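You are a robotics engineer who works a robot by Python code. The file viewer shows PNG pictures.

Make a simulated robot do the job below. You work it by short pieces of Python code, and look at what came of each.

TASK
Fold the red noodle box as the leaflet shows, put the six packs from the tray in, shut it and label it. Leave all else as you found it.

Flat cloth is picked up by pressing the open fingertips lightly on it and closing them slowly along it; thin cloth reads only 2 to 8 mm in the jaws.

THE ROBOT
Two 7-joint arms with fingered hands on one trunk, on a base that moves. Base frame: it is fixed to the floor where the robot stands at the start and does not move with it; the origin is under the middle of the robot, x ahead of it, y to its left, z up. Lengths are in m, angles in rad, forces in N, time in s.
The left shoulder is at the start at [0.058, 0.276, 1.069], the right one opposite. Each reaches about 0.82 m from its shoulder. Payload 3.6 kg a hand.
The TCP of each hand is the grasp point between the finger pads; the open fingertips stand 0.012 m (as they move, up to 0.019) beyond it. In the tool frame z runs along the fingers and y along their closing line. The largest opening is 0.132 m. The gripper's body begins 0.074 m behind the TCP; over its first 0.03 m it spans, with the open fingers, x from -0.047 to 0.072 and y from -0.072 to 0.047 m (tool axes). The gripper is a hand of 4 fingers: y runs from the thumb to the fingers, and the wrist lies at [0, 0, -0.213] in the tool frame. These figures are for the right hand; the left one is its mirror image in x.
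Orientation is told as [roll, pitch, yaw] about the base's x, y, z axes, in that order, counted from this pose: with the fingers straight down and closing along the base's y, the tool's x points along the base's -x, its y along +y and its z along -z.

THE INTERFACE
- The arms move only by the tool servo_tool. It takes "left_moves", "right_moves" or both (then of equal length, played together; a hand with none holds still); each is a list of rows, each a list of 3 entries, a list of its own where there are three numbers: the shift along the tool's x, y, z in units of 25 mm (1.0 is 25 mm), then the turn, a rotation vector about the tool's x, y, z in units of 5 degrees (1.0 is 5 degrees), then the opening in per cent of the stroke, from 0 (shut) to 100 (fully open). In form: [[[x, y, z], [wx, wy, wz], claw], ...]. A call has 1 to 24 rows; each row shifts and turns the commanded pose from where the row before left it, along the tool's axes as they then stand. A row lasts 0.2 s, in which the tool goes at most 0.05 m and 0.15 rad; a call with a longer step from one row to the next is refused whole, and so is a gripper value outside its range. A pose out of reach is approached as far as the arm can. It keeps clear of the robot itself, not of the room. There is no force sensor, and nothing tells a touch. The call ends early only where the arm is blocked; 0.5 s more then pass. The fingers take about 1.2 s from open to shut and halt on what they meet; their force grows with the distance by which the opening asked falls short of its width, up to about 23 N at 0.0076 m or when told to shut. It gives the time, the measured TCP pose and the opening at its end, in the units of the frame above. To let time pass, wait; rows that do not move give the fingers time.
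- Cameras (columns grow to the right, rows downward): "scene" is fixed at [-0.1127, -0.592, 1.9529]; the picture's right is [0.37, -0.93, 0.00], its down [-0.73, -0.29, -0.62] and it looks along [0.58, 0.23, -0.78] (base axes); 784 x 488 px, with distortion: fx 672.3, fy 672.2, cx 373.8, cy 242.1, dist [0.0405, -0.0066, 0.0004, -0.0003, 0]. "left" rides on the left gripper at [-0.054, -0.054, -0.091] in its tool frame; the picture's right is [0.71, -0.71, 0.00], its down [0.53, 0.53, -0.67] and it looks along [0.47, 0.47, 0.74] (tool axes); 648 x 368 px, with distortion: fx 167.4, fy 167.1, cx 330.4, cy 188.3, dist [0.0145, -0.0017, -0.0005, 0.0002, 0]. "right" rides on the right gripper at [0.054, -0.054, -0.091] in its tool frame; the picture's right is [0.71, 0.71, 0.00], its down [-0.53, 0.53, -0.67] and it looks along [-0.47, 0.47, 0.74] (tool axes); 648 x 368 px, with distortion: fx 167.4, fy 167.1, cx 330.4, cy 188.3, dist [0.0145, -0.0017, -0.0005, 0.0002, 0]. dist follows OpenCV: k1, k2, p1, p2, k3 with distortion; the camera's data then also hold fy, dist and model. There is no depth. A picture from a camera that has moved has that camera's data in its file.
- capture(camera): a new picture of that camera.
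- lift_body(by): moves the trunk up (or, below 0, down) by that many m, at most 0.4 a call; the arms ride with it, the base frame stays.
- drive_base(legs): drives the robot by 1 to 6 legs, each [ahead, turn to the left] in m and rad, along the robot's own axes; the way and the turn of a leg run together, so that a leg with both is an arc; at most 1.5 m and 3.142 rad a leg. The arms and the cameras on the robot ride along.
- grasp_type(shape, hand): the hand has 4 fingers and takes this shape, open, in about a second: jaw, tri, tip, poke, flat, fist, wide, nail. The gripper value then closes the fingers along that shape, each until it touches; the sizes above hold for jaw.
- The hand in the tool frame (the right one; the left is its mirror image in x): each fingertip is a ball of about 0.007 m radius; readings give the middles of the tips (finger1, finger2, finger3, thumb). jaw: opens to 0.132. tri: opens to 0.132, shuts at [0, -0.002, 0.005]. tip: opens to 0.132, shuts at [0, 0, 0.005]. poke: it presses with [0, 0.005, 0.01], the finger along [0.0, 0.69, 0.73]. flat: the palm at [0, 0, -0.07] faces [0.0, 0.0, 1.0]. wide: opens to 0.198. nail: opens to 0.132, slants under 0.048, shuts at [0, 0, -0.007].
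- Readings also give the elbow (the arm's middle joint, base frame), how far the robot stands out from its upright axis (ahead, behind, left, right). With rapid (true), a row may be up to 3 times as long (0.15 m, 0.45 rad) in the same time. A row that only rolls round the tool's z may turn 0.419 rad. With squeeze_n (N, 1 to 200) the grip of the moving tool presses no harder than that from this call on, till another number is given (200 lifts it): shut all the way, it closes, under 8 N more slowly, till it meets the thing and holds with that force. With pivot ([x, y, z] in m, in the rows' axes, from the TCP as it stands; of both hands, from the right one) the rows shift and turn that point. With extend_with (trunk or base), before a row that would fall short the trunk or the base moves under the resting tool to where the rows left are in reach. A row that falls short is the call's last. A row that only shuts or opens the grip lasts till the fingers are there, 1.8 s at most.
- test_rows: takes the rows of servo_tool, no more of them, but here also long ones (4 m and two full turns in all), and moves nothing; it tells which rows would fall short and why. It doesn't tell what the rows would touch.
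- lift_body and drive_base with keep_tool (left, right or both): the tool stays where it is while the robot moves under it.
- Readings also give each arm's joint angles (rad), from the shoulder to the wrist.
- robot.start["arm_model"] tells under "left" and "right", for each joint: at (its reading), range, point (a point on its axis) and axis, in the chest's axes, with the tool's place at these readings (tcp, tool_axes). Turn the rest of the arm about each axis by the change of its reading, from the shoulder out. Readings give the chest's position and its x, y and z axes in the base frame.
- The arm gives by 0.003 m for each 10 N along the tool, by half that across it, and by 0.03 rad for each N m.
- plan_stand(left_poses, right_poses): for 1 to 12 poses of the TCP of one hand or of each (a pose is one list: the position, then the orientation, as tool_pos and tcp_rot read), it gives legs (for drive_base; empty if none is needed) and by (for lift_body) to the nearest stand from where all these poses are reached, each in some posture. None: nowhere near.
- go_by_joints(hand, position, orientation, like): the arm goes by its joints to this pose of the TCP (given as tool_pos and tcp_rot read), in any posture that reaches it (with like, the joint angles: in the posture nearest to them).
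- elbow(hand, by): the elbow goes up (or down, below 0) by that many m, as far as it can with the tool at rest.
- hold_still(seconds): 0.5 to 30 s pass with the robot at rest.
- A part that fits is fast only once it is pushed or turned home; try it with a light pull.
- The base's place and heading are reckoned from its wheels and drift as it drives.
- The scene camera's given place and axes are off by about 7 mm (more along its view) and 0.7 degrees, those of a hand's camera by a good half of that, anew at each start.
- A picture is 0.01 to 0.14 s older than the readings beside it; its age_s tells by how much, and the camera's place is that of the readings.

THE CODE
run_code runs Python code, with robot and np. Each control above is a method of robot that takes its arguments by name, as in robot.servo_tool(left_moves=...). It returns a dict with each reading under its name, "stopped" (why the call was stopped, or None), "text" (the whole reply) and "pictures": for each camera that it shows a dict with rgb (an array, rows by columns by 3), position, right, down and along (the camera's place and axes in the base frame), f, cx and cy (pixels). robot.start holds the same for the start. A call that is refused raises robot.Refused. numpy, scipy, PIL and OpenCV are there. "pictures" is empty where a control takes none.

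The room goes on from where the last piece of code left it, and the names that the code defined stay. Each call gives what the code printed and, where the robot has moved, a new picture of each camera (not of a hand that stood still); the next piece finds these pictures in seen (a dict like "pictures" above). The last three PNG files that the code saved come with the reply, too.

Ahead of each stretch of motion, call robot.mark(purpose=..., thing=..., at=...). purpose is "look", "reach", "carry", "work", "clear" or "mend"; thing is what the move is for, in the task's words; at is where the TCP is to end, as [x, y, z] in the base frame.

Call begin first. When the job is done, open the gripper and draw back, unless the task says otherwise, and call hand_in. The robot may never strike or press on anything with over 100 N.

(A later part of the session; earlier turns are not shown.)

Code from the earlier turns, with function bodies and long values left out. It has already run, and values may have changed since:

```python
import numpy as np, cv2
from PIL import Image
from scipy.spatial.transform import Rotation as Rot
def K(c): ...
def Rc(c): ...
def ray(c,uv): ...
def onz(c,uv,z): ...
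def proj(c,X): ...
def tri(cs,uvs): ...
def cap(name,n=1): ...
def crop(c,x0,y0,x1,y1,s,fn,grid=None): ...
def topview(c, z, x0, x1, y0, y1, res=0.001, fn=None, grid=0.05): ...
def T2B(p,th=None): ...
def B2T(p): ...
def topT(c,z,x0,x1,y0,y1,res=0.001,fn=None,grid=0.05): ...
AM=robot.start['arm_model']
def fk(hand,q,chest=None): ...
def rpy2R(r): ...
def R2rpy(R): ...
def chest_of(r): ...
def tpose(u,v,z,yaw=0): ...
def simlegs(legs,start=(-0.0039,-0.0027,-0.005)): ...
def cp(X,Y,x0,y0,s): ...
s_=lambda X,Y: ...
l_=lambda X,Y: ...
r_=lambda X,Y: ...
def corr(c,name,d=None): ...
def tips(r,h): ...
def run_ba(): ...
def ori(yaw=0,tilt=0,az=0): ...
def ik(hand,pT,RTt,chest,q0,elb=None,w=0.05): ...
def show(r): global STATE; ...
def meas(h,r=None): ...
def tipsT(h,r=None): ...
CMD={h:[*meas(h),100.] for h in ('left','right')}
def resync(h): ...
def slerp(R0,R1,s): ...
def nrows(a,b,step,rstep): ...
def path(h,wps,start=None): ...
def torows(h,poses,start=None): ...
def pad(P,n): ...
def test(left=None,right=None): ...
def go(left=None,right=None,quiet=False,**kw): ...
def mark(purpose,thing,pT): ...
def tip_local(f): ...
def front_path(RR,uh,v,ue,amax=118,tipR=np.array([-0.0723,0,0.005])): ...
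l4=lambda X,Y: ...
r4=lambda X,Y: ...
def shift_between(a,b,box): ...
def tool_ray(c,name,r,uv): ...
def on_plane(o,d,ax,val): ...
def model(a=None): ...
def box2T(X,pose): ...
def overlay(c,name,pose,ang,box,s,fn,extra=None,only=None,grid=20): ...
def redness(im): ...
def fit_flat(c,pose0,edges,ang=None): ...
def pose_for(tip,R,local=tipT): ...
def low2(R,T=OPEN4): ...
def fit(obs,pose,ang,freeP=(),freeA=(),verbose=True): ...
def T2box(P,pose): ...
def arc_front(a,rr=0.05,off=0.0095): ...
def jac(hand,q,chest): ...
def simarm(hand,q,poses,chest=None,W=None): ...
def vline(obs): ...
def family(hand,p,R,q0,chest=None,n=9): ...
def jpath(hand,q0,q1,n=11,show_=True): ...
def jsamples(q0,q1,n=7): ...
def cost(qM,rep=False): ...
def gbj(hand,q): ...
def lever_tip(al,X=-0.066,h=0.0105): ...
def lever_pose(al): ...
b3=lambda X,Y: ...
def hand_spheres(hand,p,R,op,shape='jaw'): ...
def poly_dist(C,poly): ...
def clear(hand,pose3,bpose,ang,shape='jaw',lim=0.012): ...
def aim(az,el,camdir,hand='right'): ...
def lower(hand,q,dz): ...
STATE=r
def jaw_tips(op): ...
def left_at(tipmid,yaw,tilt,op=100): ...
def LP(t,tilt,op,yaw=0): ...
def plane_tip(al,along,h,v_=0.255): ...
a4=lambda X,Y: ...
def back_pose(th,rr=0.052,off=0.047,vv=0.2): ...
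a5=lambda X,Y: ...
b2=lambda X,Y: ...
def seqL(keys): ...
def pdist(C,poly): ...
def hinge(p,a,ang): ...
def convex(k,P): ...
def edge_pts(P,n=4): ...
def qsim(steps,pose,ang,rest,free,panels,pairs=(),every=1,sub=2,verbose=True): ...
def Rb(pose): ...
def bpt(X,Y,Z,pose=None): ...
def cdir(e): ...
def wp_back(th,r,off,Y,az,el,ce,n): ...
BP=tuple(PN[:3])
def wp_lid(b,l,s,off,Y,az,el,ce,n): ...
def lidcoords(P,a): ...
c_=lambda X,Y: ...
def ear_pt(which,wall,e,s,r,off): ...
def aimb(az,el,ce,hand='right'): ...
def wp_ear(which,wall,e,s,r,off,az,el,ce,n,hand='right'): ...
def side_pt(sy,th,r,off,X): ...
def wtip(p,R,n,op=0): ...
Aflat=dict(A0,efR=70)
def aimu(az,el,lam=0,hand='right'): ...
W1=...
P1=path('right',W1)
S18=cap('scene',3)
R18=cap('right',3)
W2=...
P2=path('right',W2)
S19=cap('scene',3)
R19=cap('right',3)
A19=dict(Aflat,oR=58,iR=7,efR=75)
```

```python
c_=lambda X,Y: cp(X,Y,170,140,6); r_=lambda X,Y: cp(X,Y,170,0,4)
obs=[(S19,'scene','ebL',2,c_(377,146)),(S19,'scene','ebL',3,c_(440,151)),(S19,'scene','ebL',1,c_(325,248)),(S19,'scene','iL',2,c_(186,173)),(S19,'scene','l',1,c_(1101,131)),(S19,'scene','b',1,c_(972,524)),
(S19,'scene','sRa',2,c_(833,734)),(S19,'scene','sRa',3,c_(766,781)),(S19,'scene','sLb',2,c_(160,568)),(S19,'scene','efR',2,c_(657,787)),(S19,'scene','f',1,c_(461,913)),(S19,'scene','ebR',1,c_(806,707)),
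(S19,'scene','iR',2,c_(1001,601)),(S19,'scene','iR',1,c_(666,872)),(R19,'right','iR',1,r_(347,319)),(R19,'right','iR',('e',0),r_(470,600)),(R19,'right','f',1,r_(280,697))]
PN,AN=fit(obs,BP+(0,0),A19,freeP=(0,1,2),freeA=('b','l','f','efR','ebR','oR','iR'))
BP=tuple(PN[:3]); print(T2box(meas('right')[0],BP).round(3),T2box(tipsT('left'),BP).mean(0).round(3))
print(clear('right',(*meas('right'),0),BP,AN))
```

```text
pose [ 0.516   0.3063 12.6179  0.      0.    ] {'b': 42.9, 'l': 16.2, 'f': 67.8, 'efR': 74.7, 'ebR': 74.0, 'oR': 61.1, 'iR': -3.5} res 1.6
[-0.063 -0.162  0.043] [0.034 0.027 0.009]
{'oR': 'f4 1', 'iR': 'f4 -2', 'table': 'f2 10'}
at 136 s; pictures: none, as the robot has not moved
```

```python
W2=[wtip(side_pt(-1,66,0.056,0.009,-0.058),aimu(72,15,14),3),wtip(side_pt(-1,76,0.054,0.009,-0.04),aimu(82,15,10),3),wtip(side_pt(-1,88,0.052,0.009,-0.022),aimu(86,15,10),2),wtip(side_pt(-1,101,0.052,0.009,-0.018),aimu(88,15,10),2)]
P2=path('right',W2)
a1,r1,lg=qsim([[('right',P,'jaw')] for P in P2],BP,dict(AN,iR=0),dict(f=67,b=45,l=14,efR=72,ebR=72,oR=25),['oR','iR','ebR','f','efR'],['oR','iR','ebR','efR'],pairs=[('efR','oR'),('ebR','oR')])
mark('work','right side wall of the red noodle box',P2[-1][0])
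r=go(None,P2)
S20=cap('scene',3); R20=cap('right',3)
overlay(S20,'scene',BP,a1,(170,140,370,340),5,'b.png')
overlay(R20,'right',BP,a1,(0,0,648,368),2,'r.png')
```

```text
0 {'oR': 65, 'iR': 4, 'ebR': 72, 'f': 66, 'efR': 78} ['iR/r:f4']
1 {'oR': 67, 'iR': 5, 'ebR': 72, 'f': 66, 'efR': 79} ['iR/r:f4']
2 {'oR': 70, 'iR': 0, 'ebR': 74, 'f': 66, 'efR': 81} ['oR/r:f4', 'iR/r:f4']
3 {'oR': 73, 'iR': 0, 'ebR': 76, 'f': 66, 'efR': 82} ['oR/r:f4']
4 {'oR': 76, 'iR': 0, 'ebR': 79, 'f': 66, 'efR': 83} ['oR/r:f4']
5 {'oR': 78, 'iR': 0, 'ebR': 81, 'f': 66, 'efR': 84} ['oR/r:f4']
6 {'oR': 84, 'iR': 0, 'ebR': 85, 'f': 67, 'efR': 87} ['oR/r:f4']
7 {'oR': 89, 'iR': 0, 'ebR': 89, 'f': 67, 'efR': 89} ['oR/r:f4']
8 {'oR': 95, 'iR': 0, 'ebR': 94, 'f': 63, 'efR': 93} ['oR/r:f4']
9 {'oR': 101, 'iR': 0, 'ebR': 99, 'f': 64, 'efR': 98} ['oR/r:f4']
left p [0.538  0.3416 0.8563] z [ 0.54  0.1  -0.84] y [-0.46 -0.8  -0.39] open 0.0 elb [0.163 0.431 0.972] q [-0.07  0.26 -0.5   2.08 -0.11 -1.4  -1.78]
right p [0.5271 0.1829 0.896 ] z [-0.17  0.95 -0.26] y [ 0.6  -0.11 -0.79] open 0.0 elb [ 0.487 -0.269  1.074] q [ 0.7   0.53 -1.36  1.52 -0.54  0.38 -2.5 ]
chest [0.194 0.08  1.277] t 138.2
right joints allow a turn about the tool's z of [6.283, -0.873]
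 err right [ 2.8 -2.6 -0.4] [ 0.1 -0.1 -0.4]
at 138 s; pictures: scene, right, b.png, r.png
```

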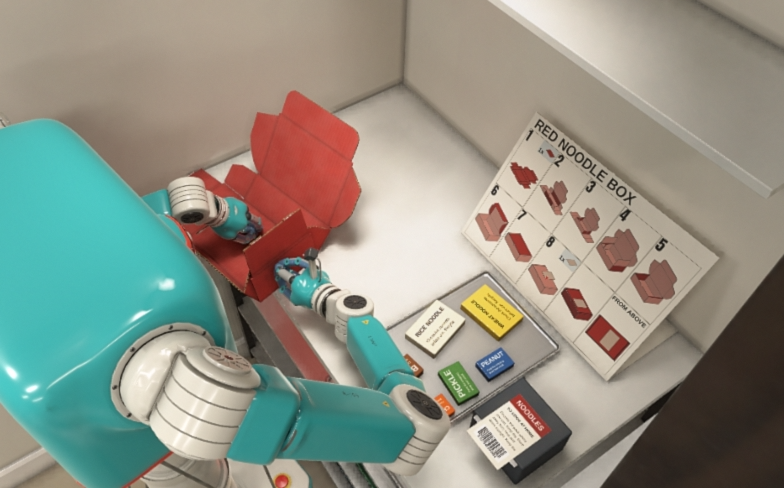

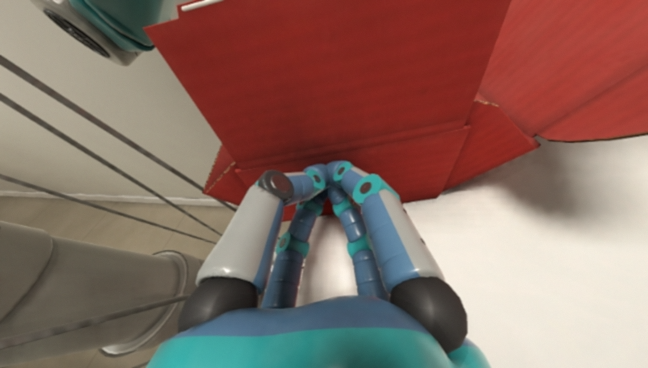

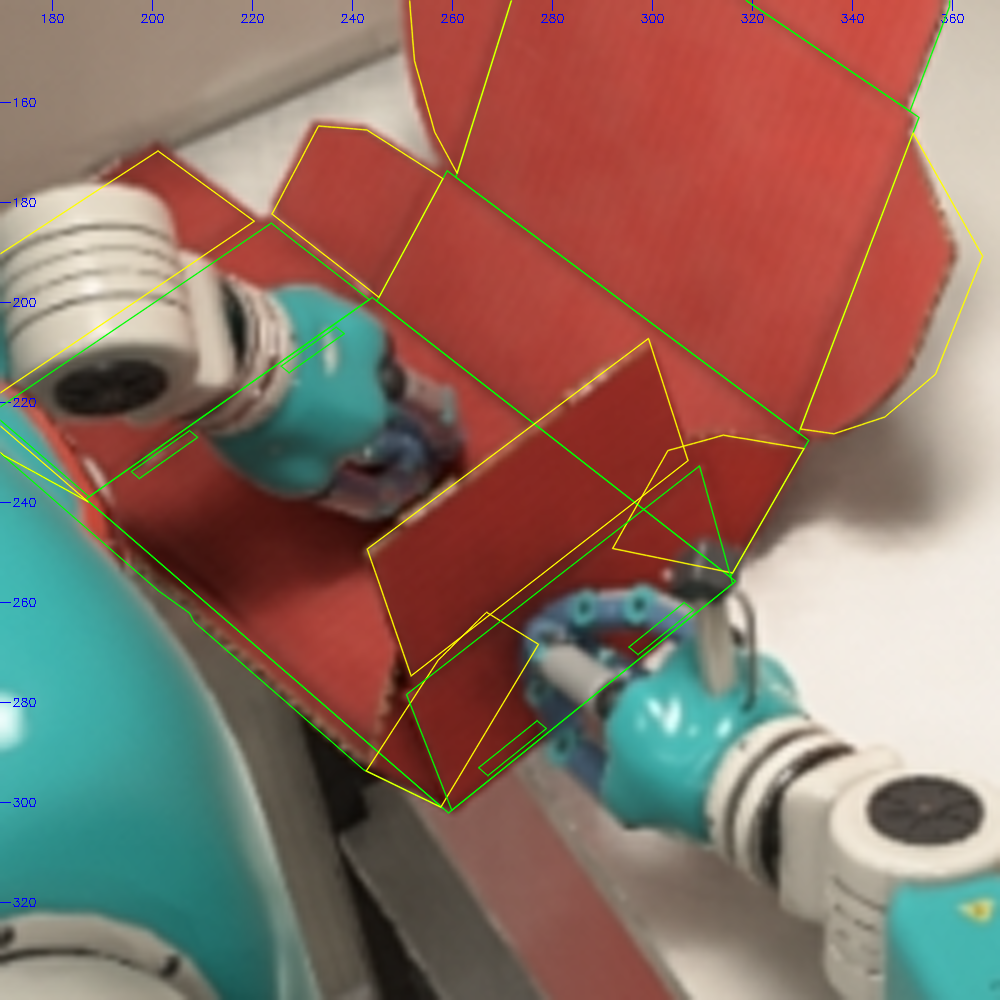

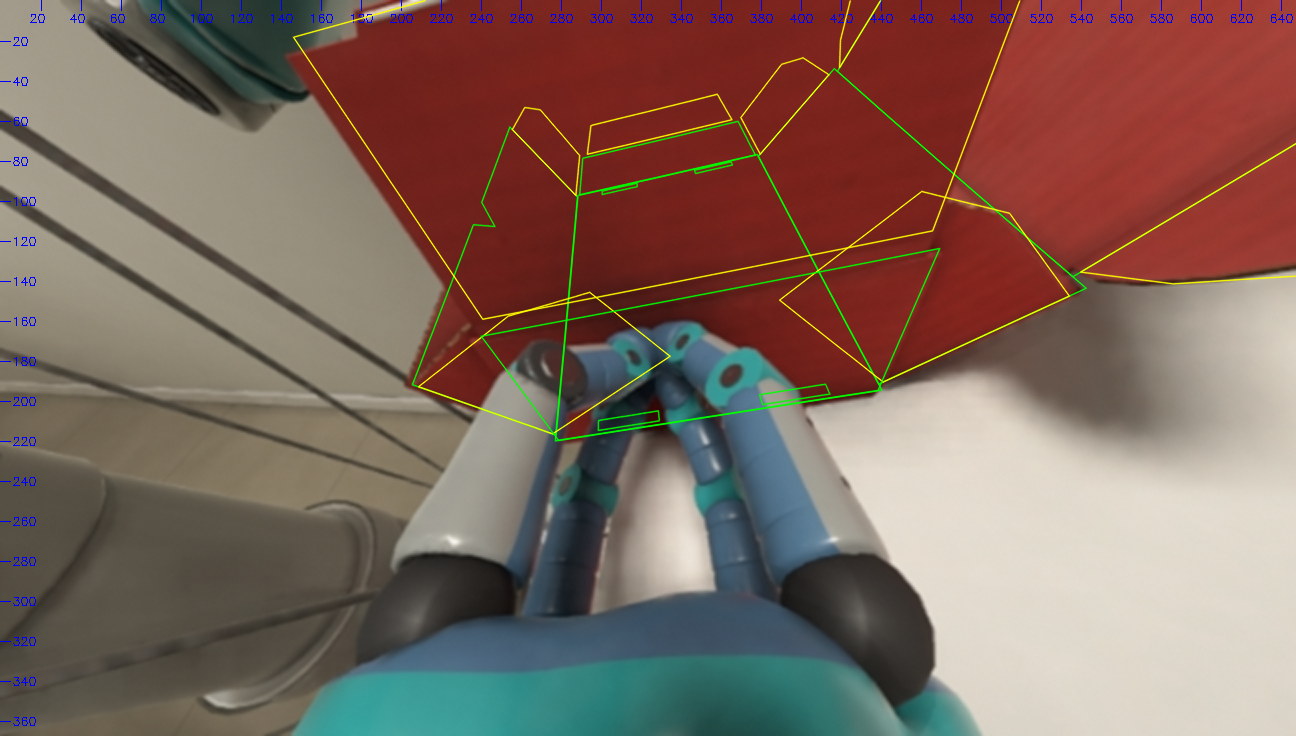

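```python
W=[wtip(side_pt(-1,60,0.058,0.012,-0.005),aimu(88,15,10),3),wtip((0.015,-0.235,0.052),aimu(88,20,6),3),wtip((0.03,-0.255,0.10),aimu(89,36,2),3,20),wtip((0.04,-0.235,0.14),aimu(90,50,0),3,50)]
P=path('right',W)
for Q,(q,e) in list(zip(P,simarm('right',STATE['right_joint angles'],P))): print(T2box(Q[0],BP).round(3),q.round(2),e.round(2),clear('right',Q,BP,dict(AN,oR=50,iR=0),lim=0.009))
test(None,P)
```

```text
[-0.014 -0.133  0.051] [ 0.69  0.55 -1.35  1.5  -0.54  0.42 -2.51] [ 0.48 -0.28  1.07] {'efR': 'f3 -6', 'oR': 'f2 -10', 'iR': 'body -12'}
[-0.01  -0.147  0.048] [ 0.68  0.57 -1.33  1.49 -0.53  0.46 -2.53] [ 0.48 -0.28  1.07] {'efR': 'f3 2', 'oR': 'f2 -8', 'iR': 'f1 -8'}
[-0.005 -0.16   0.046] [ 0.67  0.58 -1.31  1.47 -0.52  0.5  -2.54] [ 0.48 -0.29  1.07] {'oR': 'f1 -8', 'iR': 'f1 -10'}
[ 0.001 -0.187  0.048] [ 0.68  0.65 -1.31  1.49 -0.53  0.53 -2.54] [ 0.48 -0.31  1.09] {'iR': 'f4 4'}
[ 0.008 -0.213  0.051] [ 0.69  0.71 -1.31  1.51 -0.53  0.56 -2.55] [ 0.49 -0.32  1.1 ] {}
[ 0.015 -0.24   0.054] [ 0.71  0.77 -1.31  1.51 -0.54  0.6  -2.55] [ 0.49 -0.34  1.11] {}
[ 0.02  -0.246  0.07 ] [ 0.82  0.83 -1.4   1.6  -0.59  0.52 -2.43] [ 0.51 -0.34  1.14] {}
[ 0.025 -0.253  0.087] [ 0.96  0.89 -1.5   1.68 -0.65  0.46 -2.31] [ 0.53 -0.34  1.18] {}
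[ 0.03  -0.259  0.103] [ 1.11  0.92 -1.62  1.74 -0.71  0.42 -2.18] [ 0.54 -0.34  1.22] {}
[ 0.033 -0.252  0.117] [ 1.27  0.9  -1.74  1.78 -0.76  0.38 -2.05] [ 0.56 -0.32  1.25] {}
[ 0.037 -0.245  0.13 ] [ 1.43  0.87 -1.85  1.81 -0.79  0.35 -1.92] [ 0.57 -0.3   1.29] {}
[ 0.04  -0.238  0.144] [ 1.57  0.82 -1.95  1.82 -0.82  0.34 -1.8 ] [ 0.58 -0.27  1.33] {}
right 12 every row is in reach
right
at 138 s; pictures: scene
```

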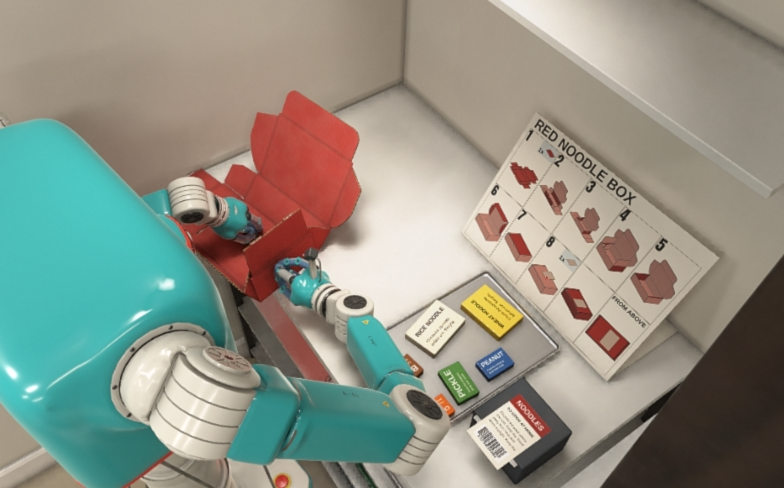

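```python
def pinchR(n,along,hand='right'):
    """tool z = along (made square to n), the camera out along n: two fingers on each side of a sheet with normal n (box frame)"""
    n=Rb(BP)@np.array(n,float); n/=np.linalg.norm(n); z=Rb(BP)@np.array(along,float); z-=n*(z@n); z/=np.linalg.norm(z)
    return aim(np.degrees(np.arctan2(z[1],z[0])),np.degrees(-np.arcsin(z[2])),n,hand)
th=np.radians(50); nW=np.array([0,np.sin(th),np.cos(th)]); dW=np.array([0,np.cos(th),-np.sin(th)])
for kx in (0.35,0.6):
  for cam in (nW,np.array([1,0,0.])):
    Rg=pinchR(nW,dW+[kx,0,0]); 
    if cam[0]==1: Rg=Rg@Rot.from_euler('z',90,degrees=True).as_matrix()
    W=[wtip(side_pt(-1,60,0.058,0.012,-0.01),aimu(80,15,12),3),wtip((0.0,-0.235,0.052),aimu(62,20,12),3),wtip((0.015,-0.255,0.10),slerp(aimu(58,22,12),Rg,0.6),4,20),wtip((0.025,-0.235,0.14),Rg,3,50)]
    P=path('right',W); S=simarm('right',STATE['right_joint angles'],P)
    print(kx,cam,[ (q.round(2),e.round(2)) for q,e in (S[5],S[9],S[-1])],(Rg@np.array([0.7,-0.7,0])).round(2))
```

```text
0.35 [0.         0.76604444 0.64278761] [(array([ 0.48,  0.84, -1.26,  1.86, -0.5 , -0.03, -2.48]), array([ 0.43, -0.37,  1.09])), (array([ 1.2 ,  0.96, -1.86,  2.08, -0.24, -0.32, -2.53]), array([ 0.54, -0.34,  1.24])), (array([ 1.66,  0.81, -2.13,  2.13,  0.02, -0.38, -2.62]), array([ 0.57, -0.26,  1.35]))] [-0.17  0.74  0.64]
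0.35 [1. 0. 0.] [(array([ 0.48,  0.84, -1.26,  1.86, -0.5 , -0.03, -2.48]), array([ 0.43, -0.37,  1.09])), (array([ 0.95,  0.97, -1.57,  2.13,  0.15, -0.46, -2.13]), array([ 0.51, -0.37,  1.19])), (array([ 1.24,  0.93, -1.63,  2.14,  0.68, -0.54, -1.97]), array([ 0.55, -0.33,  1.25]))] [ 0.96 -0.    0.25]
0.6 [0.         0.76604444 0.64278761] [(array([ 0.48,  0.84, -1.26,  1.86, -0.5 , -0.03, -2.48]), array([ 0.43, -0.37,  1.09])), (array([ 1.09,  0.95, -1.78,  2.14, -0.25, -0.51, -2.62]), array([ 0.53, -0.35,  1.22])), (array([ 1.45,  0.84, -1.95,  2.23,  0.03, -0.73, -2.81]), array([ 0.57, -0.29,  1.29]))] [-0.17  0.74  0.64]
0.6 [1. 0. 0.] [(array([ 0.48,  0.84, -1.26,  1.86, -0.5 , -0.03, -2.48]), array([ 0.43, -0.37,  1.09])), (array([ 0.74,  0.94, -1.4 ,  2.16,  0.01, -0.57, -2.18]), array([ 0.48, -0.38,  1.15])), (array([ 0.89,  0.88, -1.34,  2.24,  0.38, -0.85, -1.98]), array([ 0.52, -0.35,  1.17]))] [ 0.9  -0.13  0.39]
at 138 s; pictures: none, as the robot has not moved
```

```python
Rg=pinchR(nW,dW+[0.6,0,0])@Rot.from_euler('z',90,degrees=True).as_matrix()
pg=side_pt(-1,50,0.122,0,0.04)
W=[wtip(side_pt(-1,60,0.058,0.012,-0.01),aimu(80,15,12),3),wtip((0.0,-0.235,0.052),aimu(62,20,20),3),wtip((0.01,-0.25,0.10),slerp(aimu(58,22,20),Rg,0.6),4,20),wtip(pg-Rb(BP).T@Rg[:,2]*0.045,Rg,3,45),wtip(pg,Rg,3,45)]
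P=path('right',W)
BP2=(0.555,0.135,8.0); dR_=Rot.from_euler('z',BP2[2]-BP[2],degrees=True).as_matrix()
Pd=path('right',[(box2T(T2box(P[-1][0],BP),BP2),dR_@Rg,0,10)],start=list(P[-1]))
for Q,(q,e) in list(zip(P+Pd,simarm('right',STATE['right_joint angles'],P+Pd))): print(Q[0].round(3),q.round(2),e.round(2),clear('right',Q,BP,dict(AN,oR=50,iR=0),lim=0.009) if any(Q is x for x in P) else '')
cs=corr(S20,'scene')
for z in (0.84,1.0,1.2,1.4): print(z,B2T(onz(cs,[(784,140),(690,318),(600,488)],z)).round(2).tolist())
```

```text
[0.53  0.173 0.894] [ 0.67  0.56 -1.35  1.54 -0.53  0.36 -2.5 ] [ 0.48 -0.28  1.07] {'efR': 'f4 -6', 'oR': 'f3 -10', 'iR': 'body -13'}
[0.535 0.16  0.891] [ 0.63  0.59 -1.33  1.57 -0.53  0.33 -2.51] [ 0.47 -0.29  1.07] {'efR': 'f4 1', 'oR': 'f2 -8', 'iR': 'f4 -9'}
[0.54  0.148 0.888] [ 0.59  0.62 -1.3   1.59 -0.52  0.31 -2.52] [ 0.46 -0.31  1.06] {'oR': 'f1 -8', 'iR': 'f4 -8'}
[0.549 0.123 0.891] [ 0.55  0.7  -1.29  1.69 -0.5   0.19 -2.48] [ 0.45 -0.33  1.07] {'iR': 'f4 -2'}
[0.557 0.097 0.893] [ 0.52  0.77 -1.28  1.78 -0.47  0.08 -2.44] [ 0.44 -0.35  1.08] {}
[0.566 0.072 0.896] [ 0.48  0.84 -1.26  1.86 -0.44 -0.03 -2.4 ] [ 0.43 -0.37  1.08] {}
[0.569 0.069 0.908] [ 0.55  0.87 -1.32  1.95 -0.34 -0.18 -2.32] [ 0.45 -0.38  1.1 ] {}
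[0.572 0.067 0.921] [ 0.61  0.9  -1.37  2.04 -0.23 -0.33 -2.26] [ 0.46 -0.38  1.12] {}
[0.575 0.064 0.933] [ 0.67  0.92 -1.39  2.11 -0.11 -0.46 -2.2 ] [ 0.47 -0.38  1.13] {}
[0.578 0.061 0.945] [ 0.72  0.93 -1.39  2.17  0.02 -0.58 -2.14] [ 0.48 -0.38  1.14] {}
[0.578 0.071 0.953] [ 0.77  0.89 -1.39  2.19  0.12 -0.69 -2.09] [ 0.49 -0.36  1.14] {'iR': 'f3 7'}
[0.578 0.082 0.961] [ 0.81  0.85 -1.37  2.21  0.22 -0.79 -2.04] [ 0.5  -0.35  1.14] {'iR': 'f3 2'}
[0.578 0.093 0.969] [ 0.84  0.81 -1.34  2.21  0.32 -0.88 -1.98] [ 0.51 -0.33  1.14] {}
[0.584 0.103 0.959] [ 0.84  0.77 -1.35  2.15  0.31 -0.87 -1.99] [ 0.51 -0.32  1.14] {}
[0.59  0.112 0.949] [ 0.84  0.73 -1.36  2.1   0.31 -0.85 -1.99] [ 0.52 -0.31  1.13] {}
[0.596 0.122 0.939] [ 0.84  0.69 -1.36  2.04  0.3  -0.83 -2.  ] [ 0.52 -0.3   1.13] {}
[0.598 0.104 0.939] [ 0.83  0.75 -1.36  2.07  0.3  -0.81 -2.  ] [ 0.51 -0.32  1.13] 
[0.6   0.087 0.939] [ 0.81  0.8  -1.35  2.09  0.3  -0.78 -2.  ] [ 0.51 -0.33  1.14] 
[0.603 0.069 0.939] [ 0.8   0.85 -1.35  2.12  0.29 -0.75 -2.  ] [ 0.5  -0.35  1.14] 
[0.605 0.051 0.939] [ 0.78  0.91 -1.35  2.14  0.29 -0.72 -2.  ] [ 0.49 -0.36  1.15] 
[0.608 0.033 0.939] [ 0.77  0.96 -1.34  2.15  0.29 -0.69 -2.  ] [ 0.49 -0.38  1.16] 
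[0.61  0.016 0.939] [ 0.75  1.02 -1.34  2.16  0.29 -0.65 -2.  ] [ 0.48 -0.39  1.16] 
[ 0.612 -0.002  0.939] [ 0.74  1.07 -1.34  2.17  0.29 -0.61 -2.  ] [ 0.47 -0.4   1.17] 
[ 0.615 -0.02   0.939] [ 0.72  1.12 -1.33  2.18  0.3  -0.57 -2.  ] [ 0.46 -0.42  1.18] 
[ 0.617 -0.037  0.939] [ 0.71  1.17 -1.33  2.18  0.3  -0.52 -2.  ] [ 0.46 -0.43  1.19] 
[ 0.62  -0.055  0.939] [ 0.7   1.22 -1.33  2.18  0.3  -0.47 -2.01] [ 0.45 -0.44  1.2 ] 
0.84 [[1.71, -0.12, 0.84], [1.13, -0.32, 0.84], [0.75, -0.45, 0.84]]
1.0 [[1.5, -0.18, 1.0], [1.01, -0.36, 1.0], [0.68, -0.47, 1.0]]
1.2 [[1.23, -0.26, 1.2], [0.85, -0.4, 1.2], [0.59, -0.49, 1.2]]
1.4 [[0.97, -0.34, 1.4], [0.69, -0.44, 1.4], [0.5, -0.51, 1.4]]
at 138 s; pictures: none, as the robot has not moved
```

```python
for kx in (0.8,1.0,1.3):
  for rl in (90,180):
    Rg=pinchR(nW,dW+[kx,0,0])@Rot.from_euler('z',rl,degrees=True).as_matrix()
    W=[wtip(side_pt(-1,60,0.058,0.012,-0.01),aimu(78,15,14),3),wtip((-0.01,-0.235,0.052),aimu(52,18,30),4),wtip((0.0,-0.25,0.10),slerp(aimu(46,20,30),Rg,0.6),4,20),wtip(pg-Rb(BP).T@Rg[:,2]*0.05,Rg,3,45),wtip(pg,Rg,3,45)]
    P=path('right',W); Pd=path('right',[(box2T(T2box(P[-1][0],BP),BP2),dR_@Rg,0,10)],start=list(P[-1])); S=simarm('right',STATE['right_joint angles'],P+Pd)
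    print(kx,rl,[ (q.round(2).tolist(),e.round(2).tolist()) for q,e in (S[10],S[len(P)-1],S[-1])],(Rg@np.array([0.7,-0.7,0])).round(2))
```

```text
0.8 90 [([0.4, 0.82, -1.14, 2.22, -0.06, -0.74, -2.27], [0.42, -0.38, 1.07]), ([0.55, 0.57, -1.13, 2.06, 0.12, -0.96, -2.21], [0.45, -0.3, 1.05]), ([0.35, 1.11, -0.99, 2.21, 0.21, -0.61, -2.16], [0.4, -0.44, 1.14])] [ 0.84 -0.22  0.47]
0.8 180 [([0.06, 0.57, -0.8, 2.22, 0.08, -0.78, -1.86], [0.32, -0.34, 1.01]), ([0.08, 0.15, -0.62, 2.04, 0.2, -1.08, -1.45], [0.31, -0.22, 0.97]), ([-0.09, 0.56, -0.32, 2.19, 0.62, -0.94, -1.55], [0.28, -0.35, 1.01])] [ 0.17 -0.74 -0.64]
1.0 90 [([0.31, 0.77, -1.09, 2.22, -0.16, -0.75, -2.3], [0.39, -0.37, 1.05]), ([0.42, 0.5, -1.07, 2.06, -0.06, -0.99, -2.24], [0.42, -0.29, 1.02]), ([0.21, 1.01, -0.89, 2.23, 0.03, -0.67, -2.15], [0.37, -0.43, 1.1])] [ 0.78 -0.29  0.54]
1.0 180 [([-0.02, 0.52, -0.77, 2.2, 0.0, -0.7, -1.89], [0.29, -0.33, 1.0]), ([-0.03, 0.05, -0.6, 2.04, 0.06, -0.98, -1.52], [0.27, -0.19, 0.97]), ([-0.17, 0.46, -0.31, 2.21, 0.48, -0.87, -1.58], [0.25, -0.33, 1.0])] [ 0.17 -0.74 -0.64]
1.3 90 [([0.21, 0.71, -1.03, 2.21, -0.28, -0.74, -2.33], [0.36, -0.36, 1.03]), ([0.28, 0.4, -1.01, 2.04, -0.28, -0.97, -2.29], [0.37, -0.27, 1.0]), ([0.07, 0.89, -0.8, 2.22, -0.17, -0.71, -2.17], [0.33, -0.42, 1.07])] [ 0.7  -0.36  0.6 ]
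1.3 180 [([-0.11, 0.45, -0.73, 2.17, -0.08, -0.59, -1.93], [0.26, -0.32, 0.99]), ([-0.17, -0.07, -0.58, 2.02, -0.09, -0.83, -1.62], [0.22, -0.16, 0.97]), ([-0.25, 0.35, -0.3, 2.21, 0.33, -0.77, -1.62], [0.22, -0.3, 0.99])] [ 0.17 -0.74 -0.64]
at 138 s; pictures: none, as the robot has not moved
```

```python
Rg=pinchR(nW,dW+[0.75,0,0])@Rot.from_euler('z',180,degrees=True).as_matrix(); zg=Rb(BP).T@Rg[:,2]
Ra=aimu(58,20,70)
W=[wtip(side_pt(-1,60,0.058,0.012,-0.01),aimu(80,15,22),0.015),wtip((-0.005,-0.235,0.056),Ra,0.02),wtip((0.0,-0.245,0.105),slerp(Ra,Rg,0.6),0.02,20),wtip(pg-zg*0.055,Rg,0.02,45)]
P=path('right',W)
for Q,(q,e) in list(zip(P,simarm('right',STATE['right_joint angles'],P))): print(T2box(Q[0],BP).round(3),q.round(2),e.round(2),clear('right',Q,BP,dict(AN,oR=50,iR=0),lim=0.009))
test(None,P)
```

```text
[-0.016 -0.133  0.051] [ 0.67  0.56 -1.35  1.54 -0.51  0.36 -2.47] [ 0.48 -0.28  1.07] {'efR': 'f3 -6', 'oR': 'f2 -10', 'iR': 'body -12'}
[-0.013 -0.147  0.048] [ 0.64  0.59 -1.34  1.57 -0.48  0.33 -2.44] [ 0.47 -0.29  1.07] {'efR': 'f3 1', 'oR': 'f3 -8', 'iR': 'f4 -10'}
[-0.011 -0.16   0.046] [ 0.61  0.62 -1.33  1.59 -0.45  0.3  -2.4 ] [ 0.47 -0.31  1.07] {'oR': 'f1 -8', 'iR': 'f4 -9'}
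[-0.01  -0.17   0.047] [ 0.58  0.65 -1.31  1.63 -0.4   0.26 -2.35] [ 0.46 -0.32  1.07] {'oR': 'f4 -5', 'iR': 'f4 -10'}
[-0.01  -0.18   0.049] [ 0.55  0.68 -1.29  1.67 -0.35  0.21 -2.3 ] [ 0.45 -0.33  1.07] {'oR': 'f4 5', 'iR': 'f4 -7'}
[-0.01 -0.19  0.05] [ 0.52  0.7  -1.28  1.71 -0.3   0.16 -2.25] [ 0.44 -0.34  1.07] {'iR': 'f4 -1'}
[-0.009 -0.2    0.052] [ 0.49  0.73 -1.26  1.75 -0.25  0.11 -2.2 ] [ 0.44 -0.35  1.07] {'iR': 'f4 6'}
[-0.009 -0.209  0.053] [ 0.46  0.75 -1.24  1.8  -0.2   0.06 -2.14] [ 0.43 -0.35  1.07] {}
[-0.008 -0.219  0.055] [ 0.43  0.77 -1.22  1.84 -0.14  0.   -2.09] [ 0.42 -0.36  1.07] {}
[-0.008 -0.229  0.056] [ 0.4   0.79 -1.19  1.88 -0.09 -0.06 -2.04] [ 0.41 -0.37  1.07] {}
[-0.007 -0.239  0.058] [ 0.38  0.81 -1.17  1.92 -0.04 -0.12 -1.98] [ 0.41 -0.38  1.07] {}
[-0.007 -0.24   0.065] [ 0.35  0.81 -1.13  1.96  0.01 -0.19 -1.93] [ 0.4  -0.38  1.07] {}
[-0.006 -0.242  0.072] [ 0.31  0.8  -1.09  2.01  0.06 -0.26 -1.88] [ 0.39 -0.38  1.06] {}
[-0.006 -0.243  0.079] [ 0.28  0.79 -1.04  2.05  0.1  -0.33 -1.82] [ 0.38 -0.38  1.06] {}
[-0.005 -0.244  0.086] [ 0.25  0.77 -1.    2.09  0.14 -0.42 -1.76] [ 0.38 -0.38  1.05] {}
[-0.004 -0.245  0.093] [ 0.22  0.75 -0.95  2.13  0.17 -0.5  -1.69] [ 0.37 -0.37  1.04] {}
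[-0.004 -0.247  0.1  ] [ 0.2   0.72 -0.91  2.17  0.2  -0.59 -1.63] [ 0.36 -0.37  1.04] {}
[-0.003 -0.248  0.107] [ 0.18  0.69 -0.86  2.2   0.23 -0.69 -1.56] [ 0.36 -0.36  1.03] {}
[-0.002 -0.244  0.112] [ 0.17  0.63 -0.83  2.22  0.25 -0.78 -1.49] [ 0.35 -0.35  1.02] {}
[-0.    -0.239  0.117] [ 0.16  0.58 -0.8   2.24  0.26 -0.88 -1.42] [ 0.35 -0.33  1.01] {'iR': 'f2 3'}
[ 0.001 -0.234  0.121] [ 0.16  0.52 -0.77  2.25  0.27 -0.98 -1.35] [ 0.35 -0.32  1.  ] {'iR': 'f2 0'}
[ 0.003 -0.23   0.126] [ 0.16  0.46 -0.74  2.25  0.27 -1.07 -1.28] [ 0.35 -0.3   1.  ] {'iR': 'f2 8'}
[ 0.004 -0.225  0.13 ] [ 0.16  0.4  -0.71  2.25  0.28 -1.17 -1.2 ] [ 0.35 -0.28  0.99] {}
right 23 every row is in reach
right
at 138 s; pictures: scene
```

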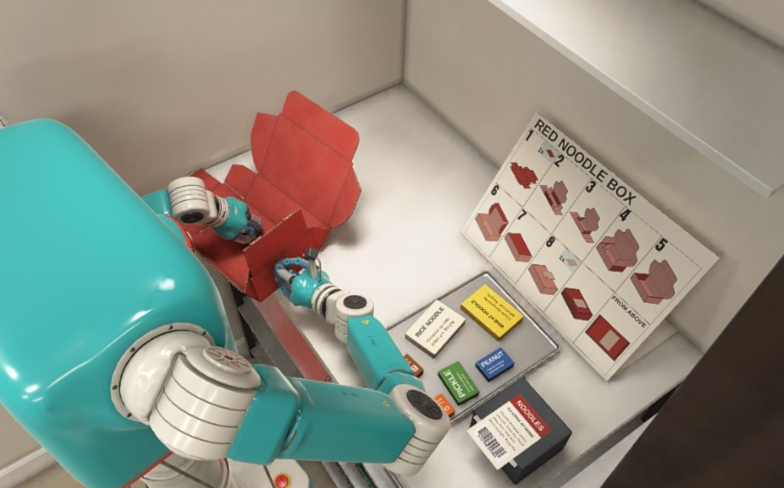

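```python
W=[wtip(side_pt(-1,60,0.058,0.012,-0.01),aimu(80,15,22),0.015),wtip((-0.008,-0.25,0.058),Ra,0.02),wtip((-0.008,-0.26,0.11),slerp(Ra,Rg,0.6),0.02,10),wtip(pg-zg*0.07,Rg,0.02,45)]
P=path('right',W)
mark('reach','right side wall of the red noodle box',P[-1][0])
r=go(None,P)
S21=cap('scene',3); R21=cap('right',3)
A21=dict(AN,oR=50,iR=0,efR=74,ebR=74,dR=20)
overlay(S21,'scene',BP,A21,(170,140,390,360),5,'b.png')
overlay(R21,'right',BP,A21,(0,0,648,368),2,'r.png')
```

```text
left p [0.5379 0.3414 0.8563] z [ 0.54  0.1  -0.84] y [-0.46 -0.8  -0.39] open 0.0 elb [0.164 0.43  0.977] q [-0.07  0.26 -0.5   2.08 -0.11 -1.4  -1.78]
right p [0.5612 0.0771 0.9824] z [ 0.48  0.63 -0.61] y [-0.72  0.68  0.13] open 0.0586 elb [ 0.339 -0.298  0.995] q [ 0.14  0.43 -0.71  2.32  0.27 -1.18 -1.18]
chest [0.194 0.08  1.278] t 143.3
right joints allow a turn about the tool's z of [1.571, -4.189]
 err right [-0.7 -0.7  0.7] [ 0.2 -0.3 -0.6]
at 143 s; pictures: scene, right, b.png, r.png
```

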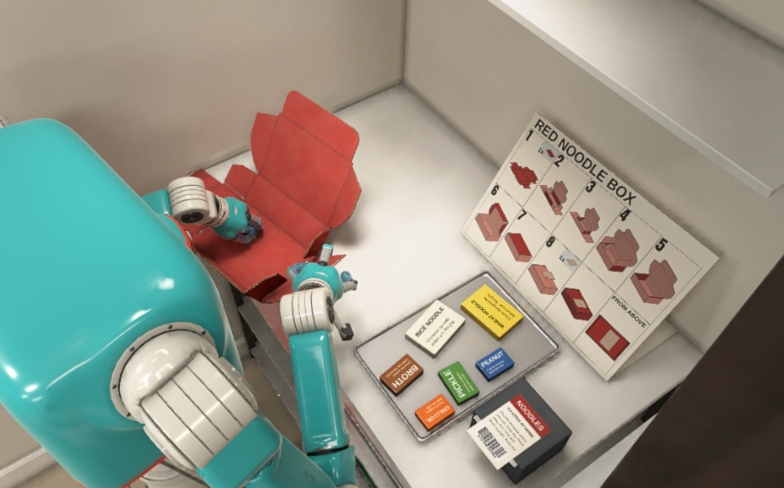

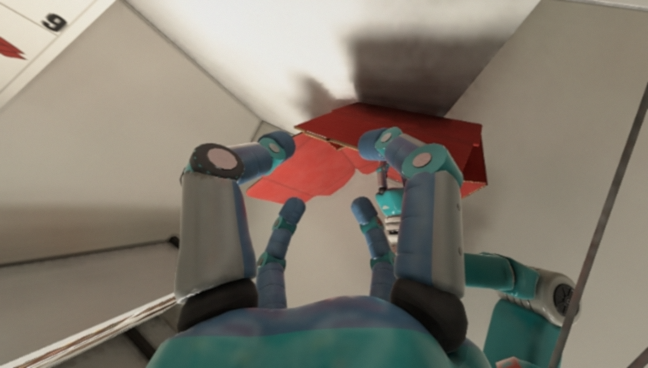

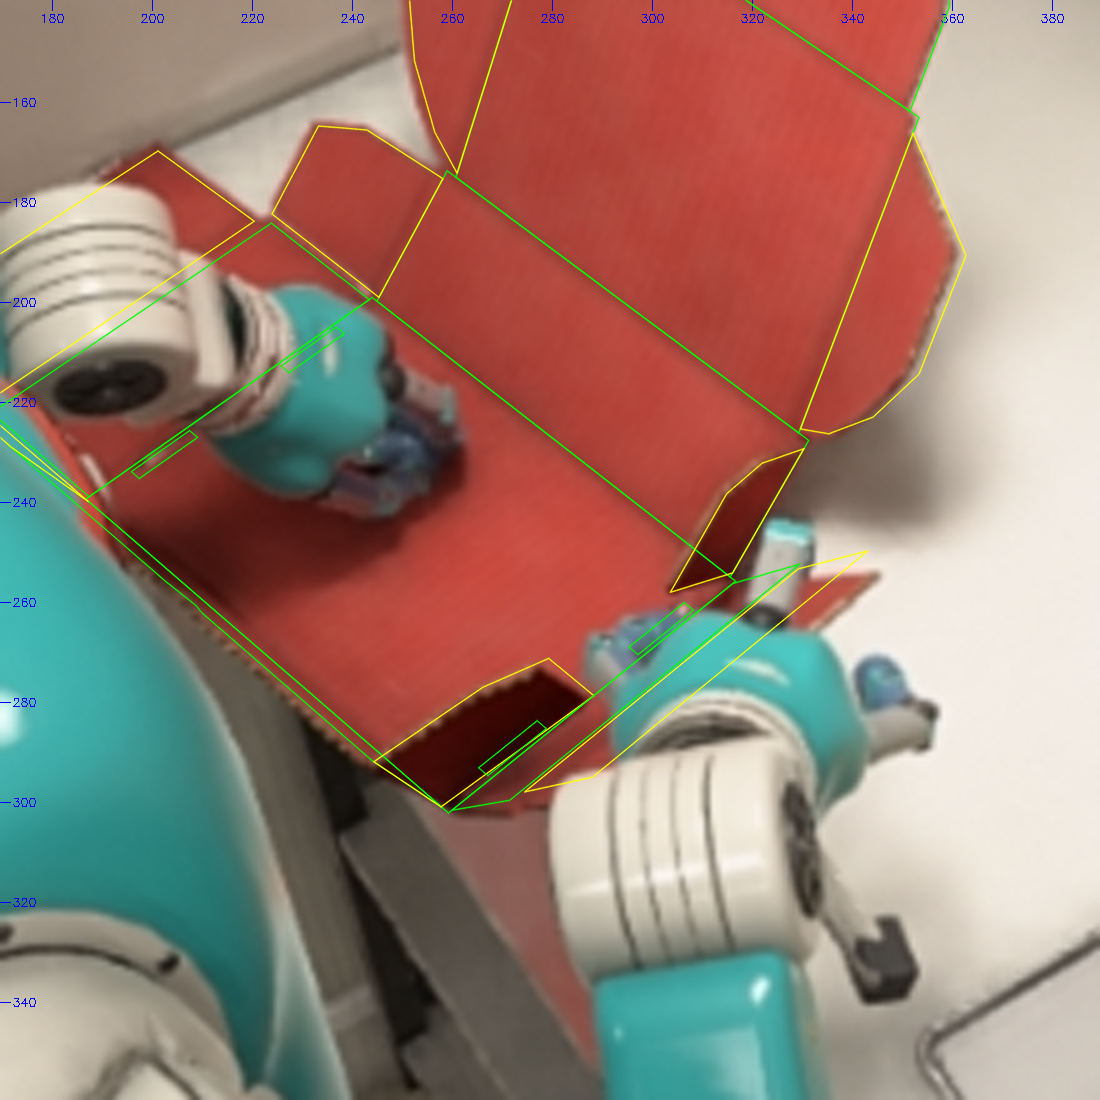

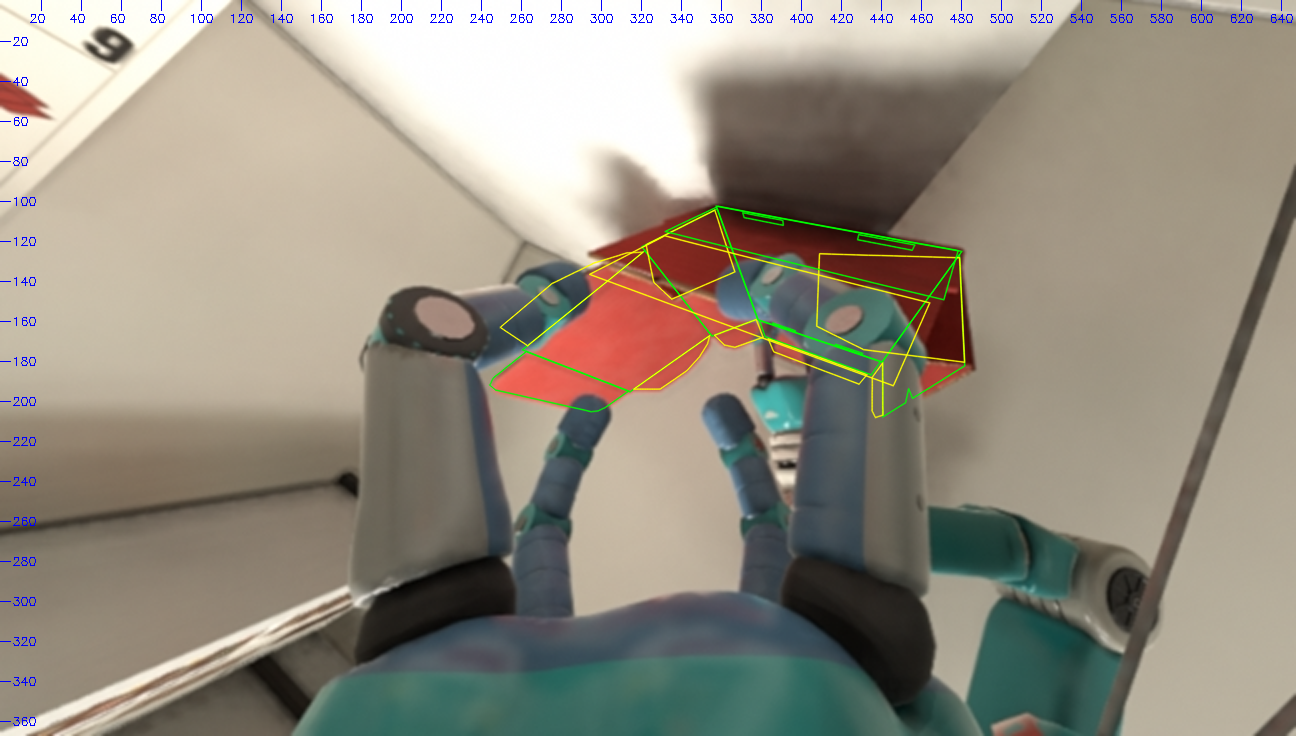

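```python
c_=lambda X,Y: cp(X,Y,170,140,5); r_=lambda X,Y: cp(X,Y,0,0,2)
obs=[(S21,'scene','iR',2,c_(881,573)),(R21,'right','iR',2,r_(588,254)),(R21,'right','oR',2,r_(665,222)),(S21,'scene','f',1,c_(365,771)),(S21,'scene','efR',2,c_(541,664)),(R21,'right','f',1,r_(975,370))]
PN,AN=fit(obs,BP+(0,0),A21,freeP=(),freeA=('oR','iR','f','efR'))
M=model(AN); print(M['iR'].round(3))
I=M['iR']; pg=(I[1]+I[2])/2*0.68+(I[0]+I[3])/2*0.32; pg[0]=0.04
dW=(I[0]+I[3]-I[1]-I[2]); dW/=np.linalg.norm(dW); nW=np.array([0,-dW[2],dW[1]])
Rg=pinchR(nW,dW+[0.75,0,0])@Rot.from_euler('z',180,degrees=True).as_matrix(); zg=Rb(BP).T@Rg[:,2]
P=path('right',[wtip(pg-zg*0.045,Rg,2,45),wtip(pg,Rg,3,45)])
print(pg,[clear('right',Q,BP,AN,lim=0.012) for Q in P]); print(clear('right',(P[-1][0],Rg,0),BP,AN,lim=0.012))
```

```text
pose [ 0.516   0.3063 12.6179  0.      0.    ] {'oR': 45.4, 'iR': 1.0, 'f': 64.0, 'efR': 72.6} res 1.4
[[-0.072 -0.168  0.053]
 [-0.07  -0.214  0.102]
 [ 0.07  -0.214  0.102]
 [ 0.072 -0.168  0.053]]
[ 0.04       -0.19969729  0.08607029] [{}, {}, {}, {}, {}]
{'iR': 'f2 -4'}
at 143 s; pictures: none, as the robot has not moved
```

```python
BPold=BP; BP=BP2
def earpathL(which,wall,lam,azs,el):
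    es=(0,25,55,85,115,145); ss=(0.056,0.056,0.054,0.052,0.052,0.052); offs=(0.018,0.012,0.011,0.010,0.010,0.009)
    W=[]
    for e,s,o,az in zip(es,ss,offs,azs):
        R=aimu(az,el,lam,'left'); W.append((bpt(*ear_pt(which,wall,e,s,0.03,o))-R[:,2]*0.005,R,0,0.015))
    return W
for el in (42,52):
  for lam in (-135,-90,-45,45,90):
    W=earpathL('ebL',90,lam,(-80,-80,-75,-65,-58,-50),el)
    P=path('left',[(CMD['left'][0]+[0,0,0.1],None,0,4),(W[0][0]+[0,0.04,0.05],W[0][1],0,0.02)]+W); S=simarm('left',STATE['left_joint angles'],P)
    Q=np.array([q for q,e in S]); E=np.array([e for q,e in S]); i=E[:,1].argmax()
    print(el,lam,len(P),'max elbow',E[i].round(3),Q[i].round(2),'q7',Q[:,6].min().round(2),Q[:,6].max().round(2),'q6',Q[:,5].min().round(2),'end',Q[-1].round(2),E[-1].round(2))
BP=BPold
print(np.array(AM['left']['range']).round(2).tolist())
```

```text
42 -135 29 max elbow [0.291 0.495 1.021] [ 0.35  0.41 -0.07  1.51  1.23 -1.52 -2.75] q7 -2.81 -1.8 q6 -1.75 end [-0.05  0.01 -0.29  1.9   0.48 -1.16 -2.22] [0.18 0.36 0.97]
42 -90 32 max elbow [0.27  0.553 1.049] [ 0.33  0.65 -0.33  1.65  1.37 -1.22 -3.29] q7 -3.52 -1.8 q6 -1.75 end [ 0.06  0.27 -0.5   1.91  0.53 -1.01 -2.7 ] [0.2  0.44 0.98]
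42 -45 36 max elbow [0.257 0.609 1.104] [ 0.37  0.93 -0.65  1.8   1.45 -0.78 -3.65] q7 -4.29 -1.8 q6 -1.75 end [ 0.21  0.5  -0.74  1.92  0.52 -0.86 -3.16] [0.24 0.5  1.01]
42 45 41 max elbow [0.178 0.43  0.973] [-0.02  0.25 -0.47  2.2  -0.08 -1.56 -1.81] q7 -1.84 -0.21 q6 -2.16 end [ 0.43 -0.99  1.03  1.93 -0.   -1.45 -0.21] [0.27 0.12 1.1 ]
42 90 36 max elbow [0.178 0.43  0.973] [-0.02  0.25 -0.47  2.2  -0.08 -1.56 -1.81] q7 -1.84 -0.82 q6 -2.07 end [ 0.12 -0.88  0.61  1.91  0.08 -1.45 -0.82] [0.25 0.14 1.07]
52 -135 27 max elbow [0.304 0.491 1.024] [ 0.39  0.39 -0.11  1.58  1.06 -1.61 -2.64] q7 -2.68 -1.8 q6 -1.75 end [ 0.05  0.02 -0.35  1.9   0.36 -1.35 -2.06] [0.21 0.37 0.97]
52 -90 31 max elbow [0.286 0.546 1.051] [ 0.38  0.62 -0.34  1.69  1.2  -1.35 -3.16] q7 -3.35 -1.8 q6 -1.75 end [ 0.16  0.27 -0.55  1.91  0.46 -1.23 -2.57] [0.24 0.44 0.98]
52 -45 36 max elbow [0.272 0.595 1.092] [ 0.4   0.85 -0.58  1.81  1.28 -1.02 -3.55] q7 -4.07 -1.8 q6 -1.75 end [ 0.31  0.47 -0.76  1.91  0.53 -1.1  -3.09] [0.27 0.5  1.01]
52 45 40 max elbow [0.178 0.43  0.973] [-0.02  0.25 -0.47  2.2  -0.08 -1.56 -1.81] q7 -1.84 -0.06 q6 -2.12 end [ 0.38 -1.    0.86  1.92 -0.23 -1.42 -0.06] [0.27 0.12 1.11]
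52 90 35 max elbow [0.178 0.43  0.973] [-0.02  0.25 -0.47  2.2  -0.08 -1.56 -1.81] q7 -1.84 -0.66 q6 -2.06 end [ 0.11 -0.85  0.46  1.9  -0.14 -1.46 -0.66] [0.25 0.14 1.07]
[[-1.15, 2.97], [-0.4, 2.57], [-2.57, 2.57], [0.03, 2.51], [-2.86, 2.86], [-2.01, 2.01], [-3.0, 3.0]]
at 143 s; pictures: none, as the robot has not moved
```

```python
BP=BP2
for lam in (180,160):
    W=earpathL('ebL',90,lam,(-80,-80,-75,-65,-58,-50),48)
    Pw=path('left',[(CMD['left'][0]+[0,0,0.09],None,0,4),(bpt(0.085,0.215,0.085),W[0][1],0,0.02)]+W); S=simarm('left',STATE['left_joint angles'],Pw)
    Q=np.array([q for q,e in S]); E=np.array([e for q,e in S]); i=E[:,1].argmax()
    print(lam,len(Pw),'max elbow',E[i].round(3),Q[i].round(2),'q7',Q[:,6].min().round(2),Q[:,6].max().round(2),'q6',Q[:,5].min().round(2),'end',Q[-1].round(2),E[-1].round(2))
BP=BPold
P=path('right',[wtip(pg-zg*0.045,Rg,2,45),wtip(pg,Rg,3,40),(None,None,0,1)])
mark('reach','right side wall of the red noodle box',P[-1][0])
r=go(None,P)
print(r['right_fingertips'])
```

```text
180 27 max elbow [0.296 0.432 0.999] [ 0.34  0.17  0.17  1.63  0.89 -1.8  -2.01] q7 -2.08 -1.63 q6 -1.8 end [-0.05 -0.26 -0.12  1.9   0.27 -1.37 -1.63] [0.19 0.28 0.98]
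160 28 max elbow [0.176 0.43  0.973] [-0.02  0.26 -0.47  2.18 -0.08 -1.54 -1.81] q7 -1.84 -1.43 q6 -1.89 end [-0.07 -0.4  -0.02  1.9   0.2  -1.41 -1.43] [0.2  0.24 0.99]
left p [0.5379 0.3414 0.8563] z [ 0.54  0.09 -0.84] y [-0.46 -0.8  -0.39] open 0.0 elb [0.164 0.43  0.977] q [-0.07  0.26 -0.5   2.08 -0.11 -1.4  -1.78]
right p [0.5968 0.1163 0.9307] z [ 0.47  0.66 -0.58] y [-0.72  0.67  0.18] open 0.0063 elb [ 0.353 -0.266  0.988] q [ 0.19  0.35 -0.74  2.03  0.28 -0.95 -1.21]
chest [0.194 0.08  1.278] t 147.1
right joints allow a turn about the tool's z of [1.396, -4.363]
 err right [ 0.5 -0.5 -0.6] [-0.1 -0.3 -0.5]
[[0.009, 0.0001, 0.0058], [-0.0006, 0.0108, 0.0059], [-0.0121, -0.0005, 0.0056], [-0.0006, -0.0101, 0.0044]]
at 147 s; pictures: scene, right
```

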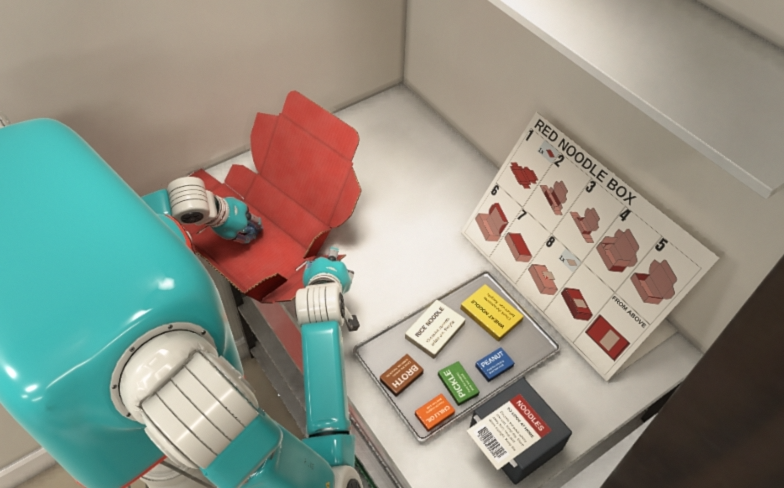

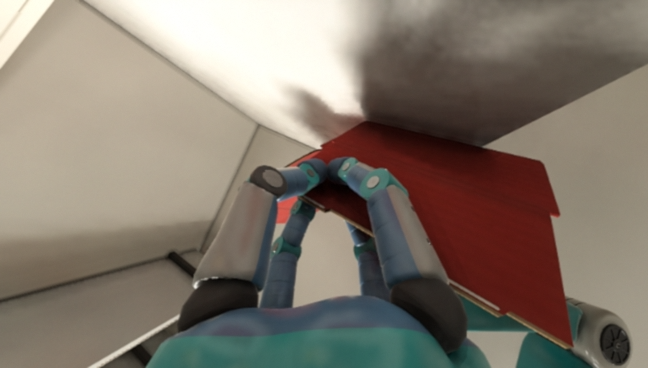

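```python
dR_=Rot.from_euler('z',BP2[2]-BP[2],degrees=True).as_matrix()
PR=[tuple(CMD['right'])]*3+path('right',[(box2T(T2box(CMD['right'][0],BP),BP2),dR_@CMD['right'][1],0,14)])
BPold=BP; BP=BP2
RLw=aimu(-80,48,188,'left')
PL=path('left',[(CMD['left'][0]+[0,0,0.095],None,0,4),(bpt(0.075,0.22,0.09),RLw,0,13)])
print([clear('left',Q,tuple(np.array(BPold)+(np.array(BP2)-BPold)*max(0,i-2)/14),AN,lim=0.015) for i,Q in enumerate(PL)])
for q,e in simarm('left',STATE['left_joint angles'],PL)[::4]: print(q.round(2),e.round(3))
for q,e in simarm('right',STATE['right_joint angles'],PR)[::8]: print(q.round(2),e.round(3))
test(PL,PR)
```

```text
[{}, {}, {}, {}, {}, {}, {}, {}, {}, {}, {}, {}, {}, {}, {}, {}, {}]
[-0.05  0.26 -0.49  2.13 -0.09 -1.47 -1.8 ] [0.168 0.43  0.973]
[ 0.06  0.23 -0.38  2.28  0.05 -1.73 -1.86] [0.205 0.43  0.975]
[ 0.12  0.22 -0.16  2.16  0.41 -1.73 -1.94] [0.227 0.433 0.979]
[ 0.2   0.21  0.01  1.95  0.71 -1.76 -2.02] [0.254 0.437 0.986]
[ 0.31  0.21  0.14  1.68  0.94 -1.8  -2.11] [0.286 0.443 0.998]
[ 0.2   0.35 -0.74  2.02  0.3  -0.94 -1.21] [ 0.354 -0.269  0.99 ]
[ 0.12  0.56 -0.65  2.12  0.43 -0.87 -1.24] [ 0.34  -0.333  1.01 ]
[ 0.02  0.84 -0.53  2.14  0.67 -0.68 -1.3 ] [ 0.319 -0.412  1.061]
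left 17 every row is in reach
left 
right 17 every row is in reach
right
at 147 s; pictures: scene
```

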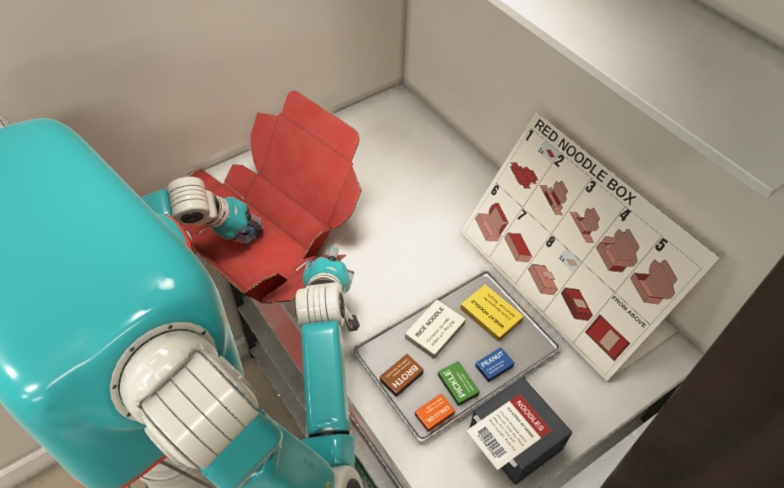

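```python
mark('carry','red noodle box',PR[-1][0])
r=go(PL,PR)
S22=cap('scene',3); L22=cap('left',3)
overlay(S22,'scene',BP,AN,(200,120,460,400),4,'b.png')
overlay(L22,'left',BP,AN,(0,0,648,368),2,'l.png')
```

```text
left p [0.5985 0.3633 0.9335] z [ 0.2  -0.64 -0.74] y [-0.62 -0.67  0.41] open 0.0 elb [0.283 0.457 1.   ] q [ 0.3   0.26  0.09  1.69  0.99 -1.76 -2.07]
right p [ 0.6193 -0.0619  0.9303] z [ 0.52  0.63 -0.58] y [-0.67  0.72  0.18] open 0.0049 elb [ 0.317 -0.414  1.062] q [ 0.    0.84 -0.52  2.15  0.67 -0.68 -1.3 ]
chest [0.194 0.081 1.277] t 151.0
left joints allow a turn about the tool's z of [1.047, -5.236]
right joints allow a turn about the tool's z of [3.316, -4.014]
 err left [-0.1  0.   1.2] [-0.2  0.1 -0. ]
 err right [-0.5 -1.5 -1. ] [ 0.2 -0.1 -0.3]
at 151 s; pictures: scene, right, left, b.png, l.png
```

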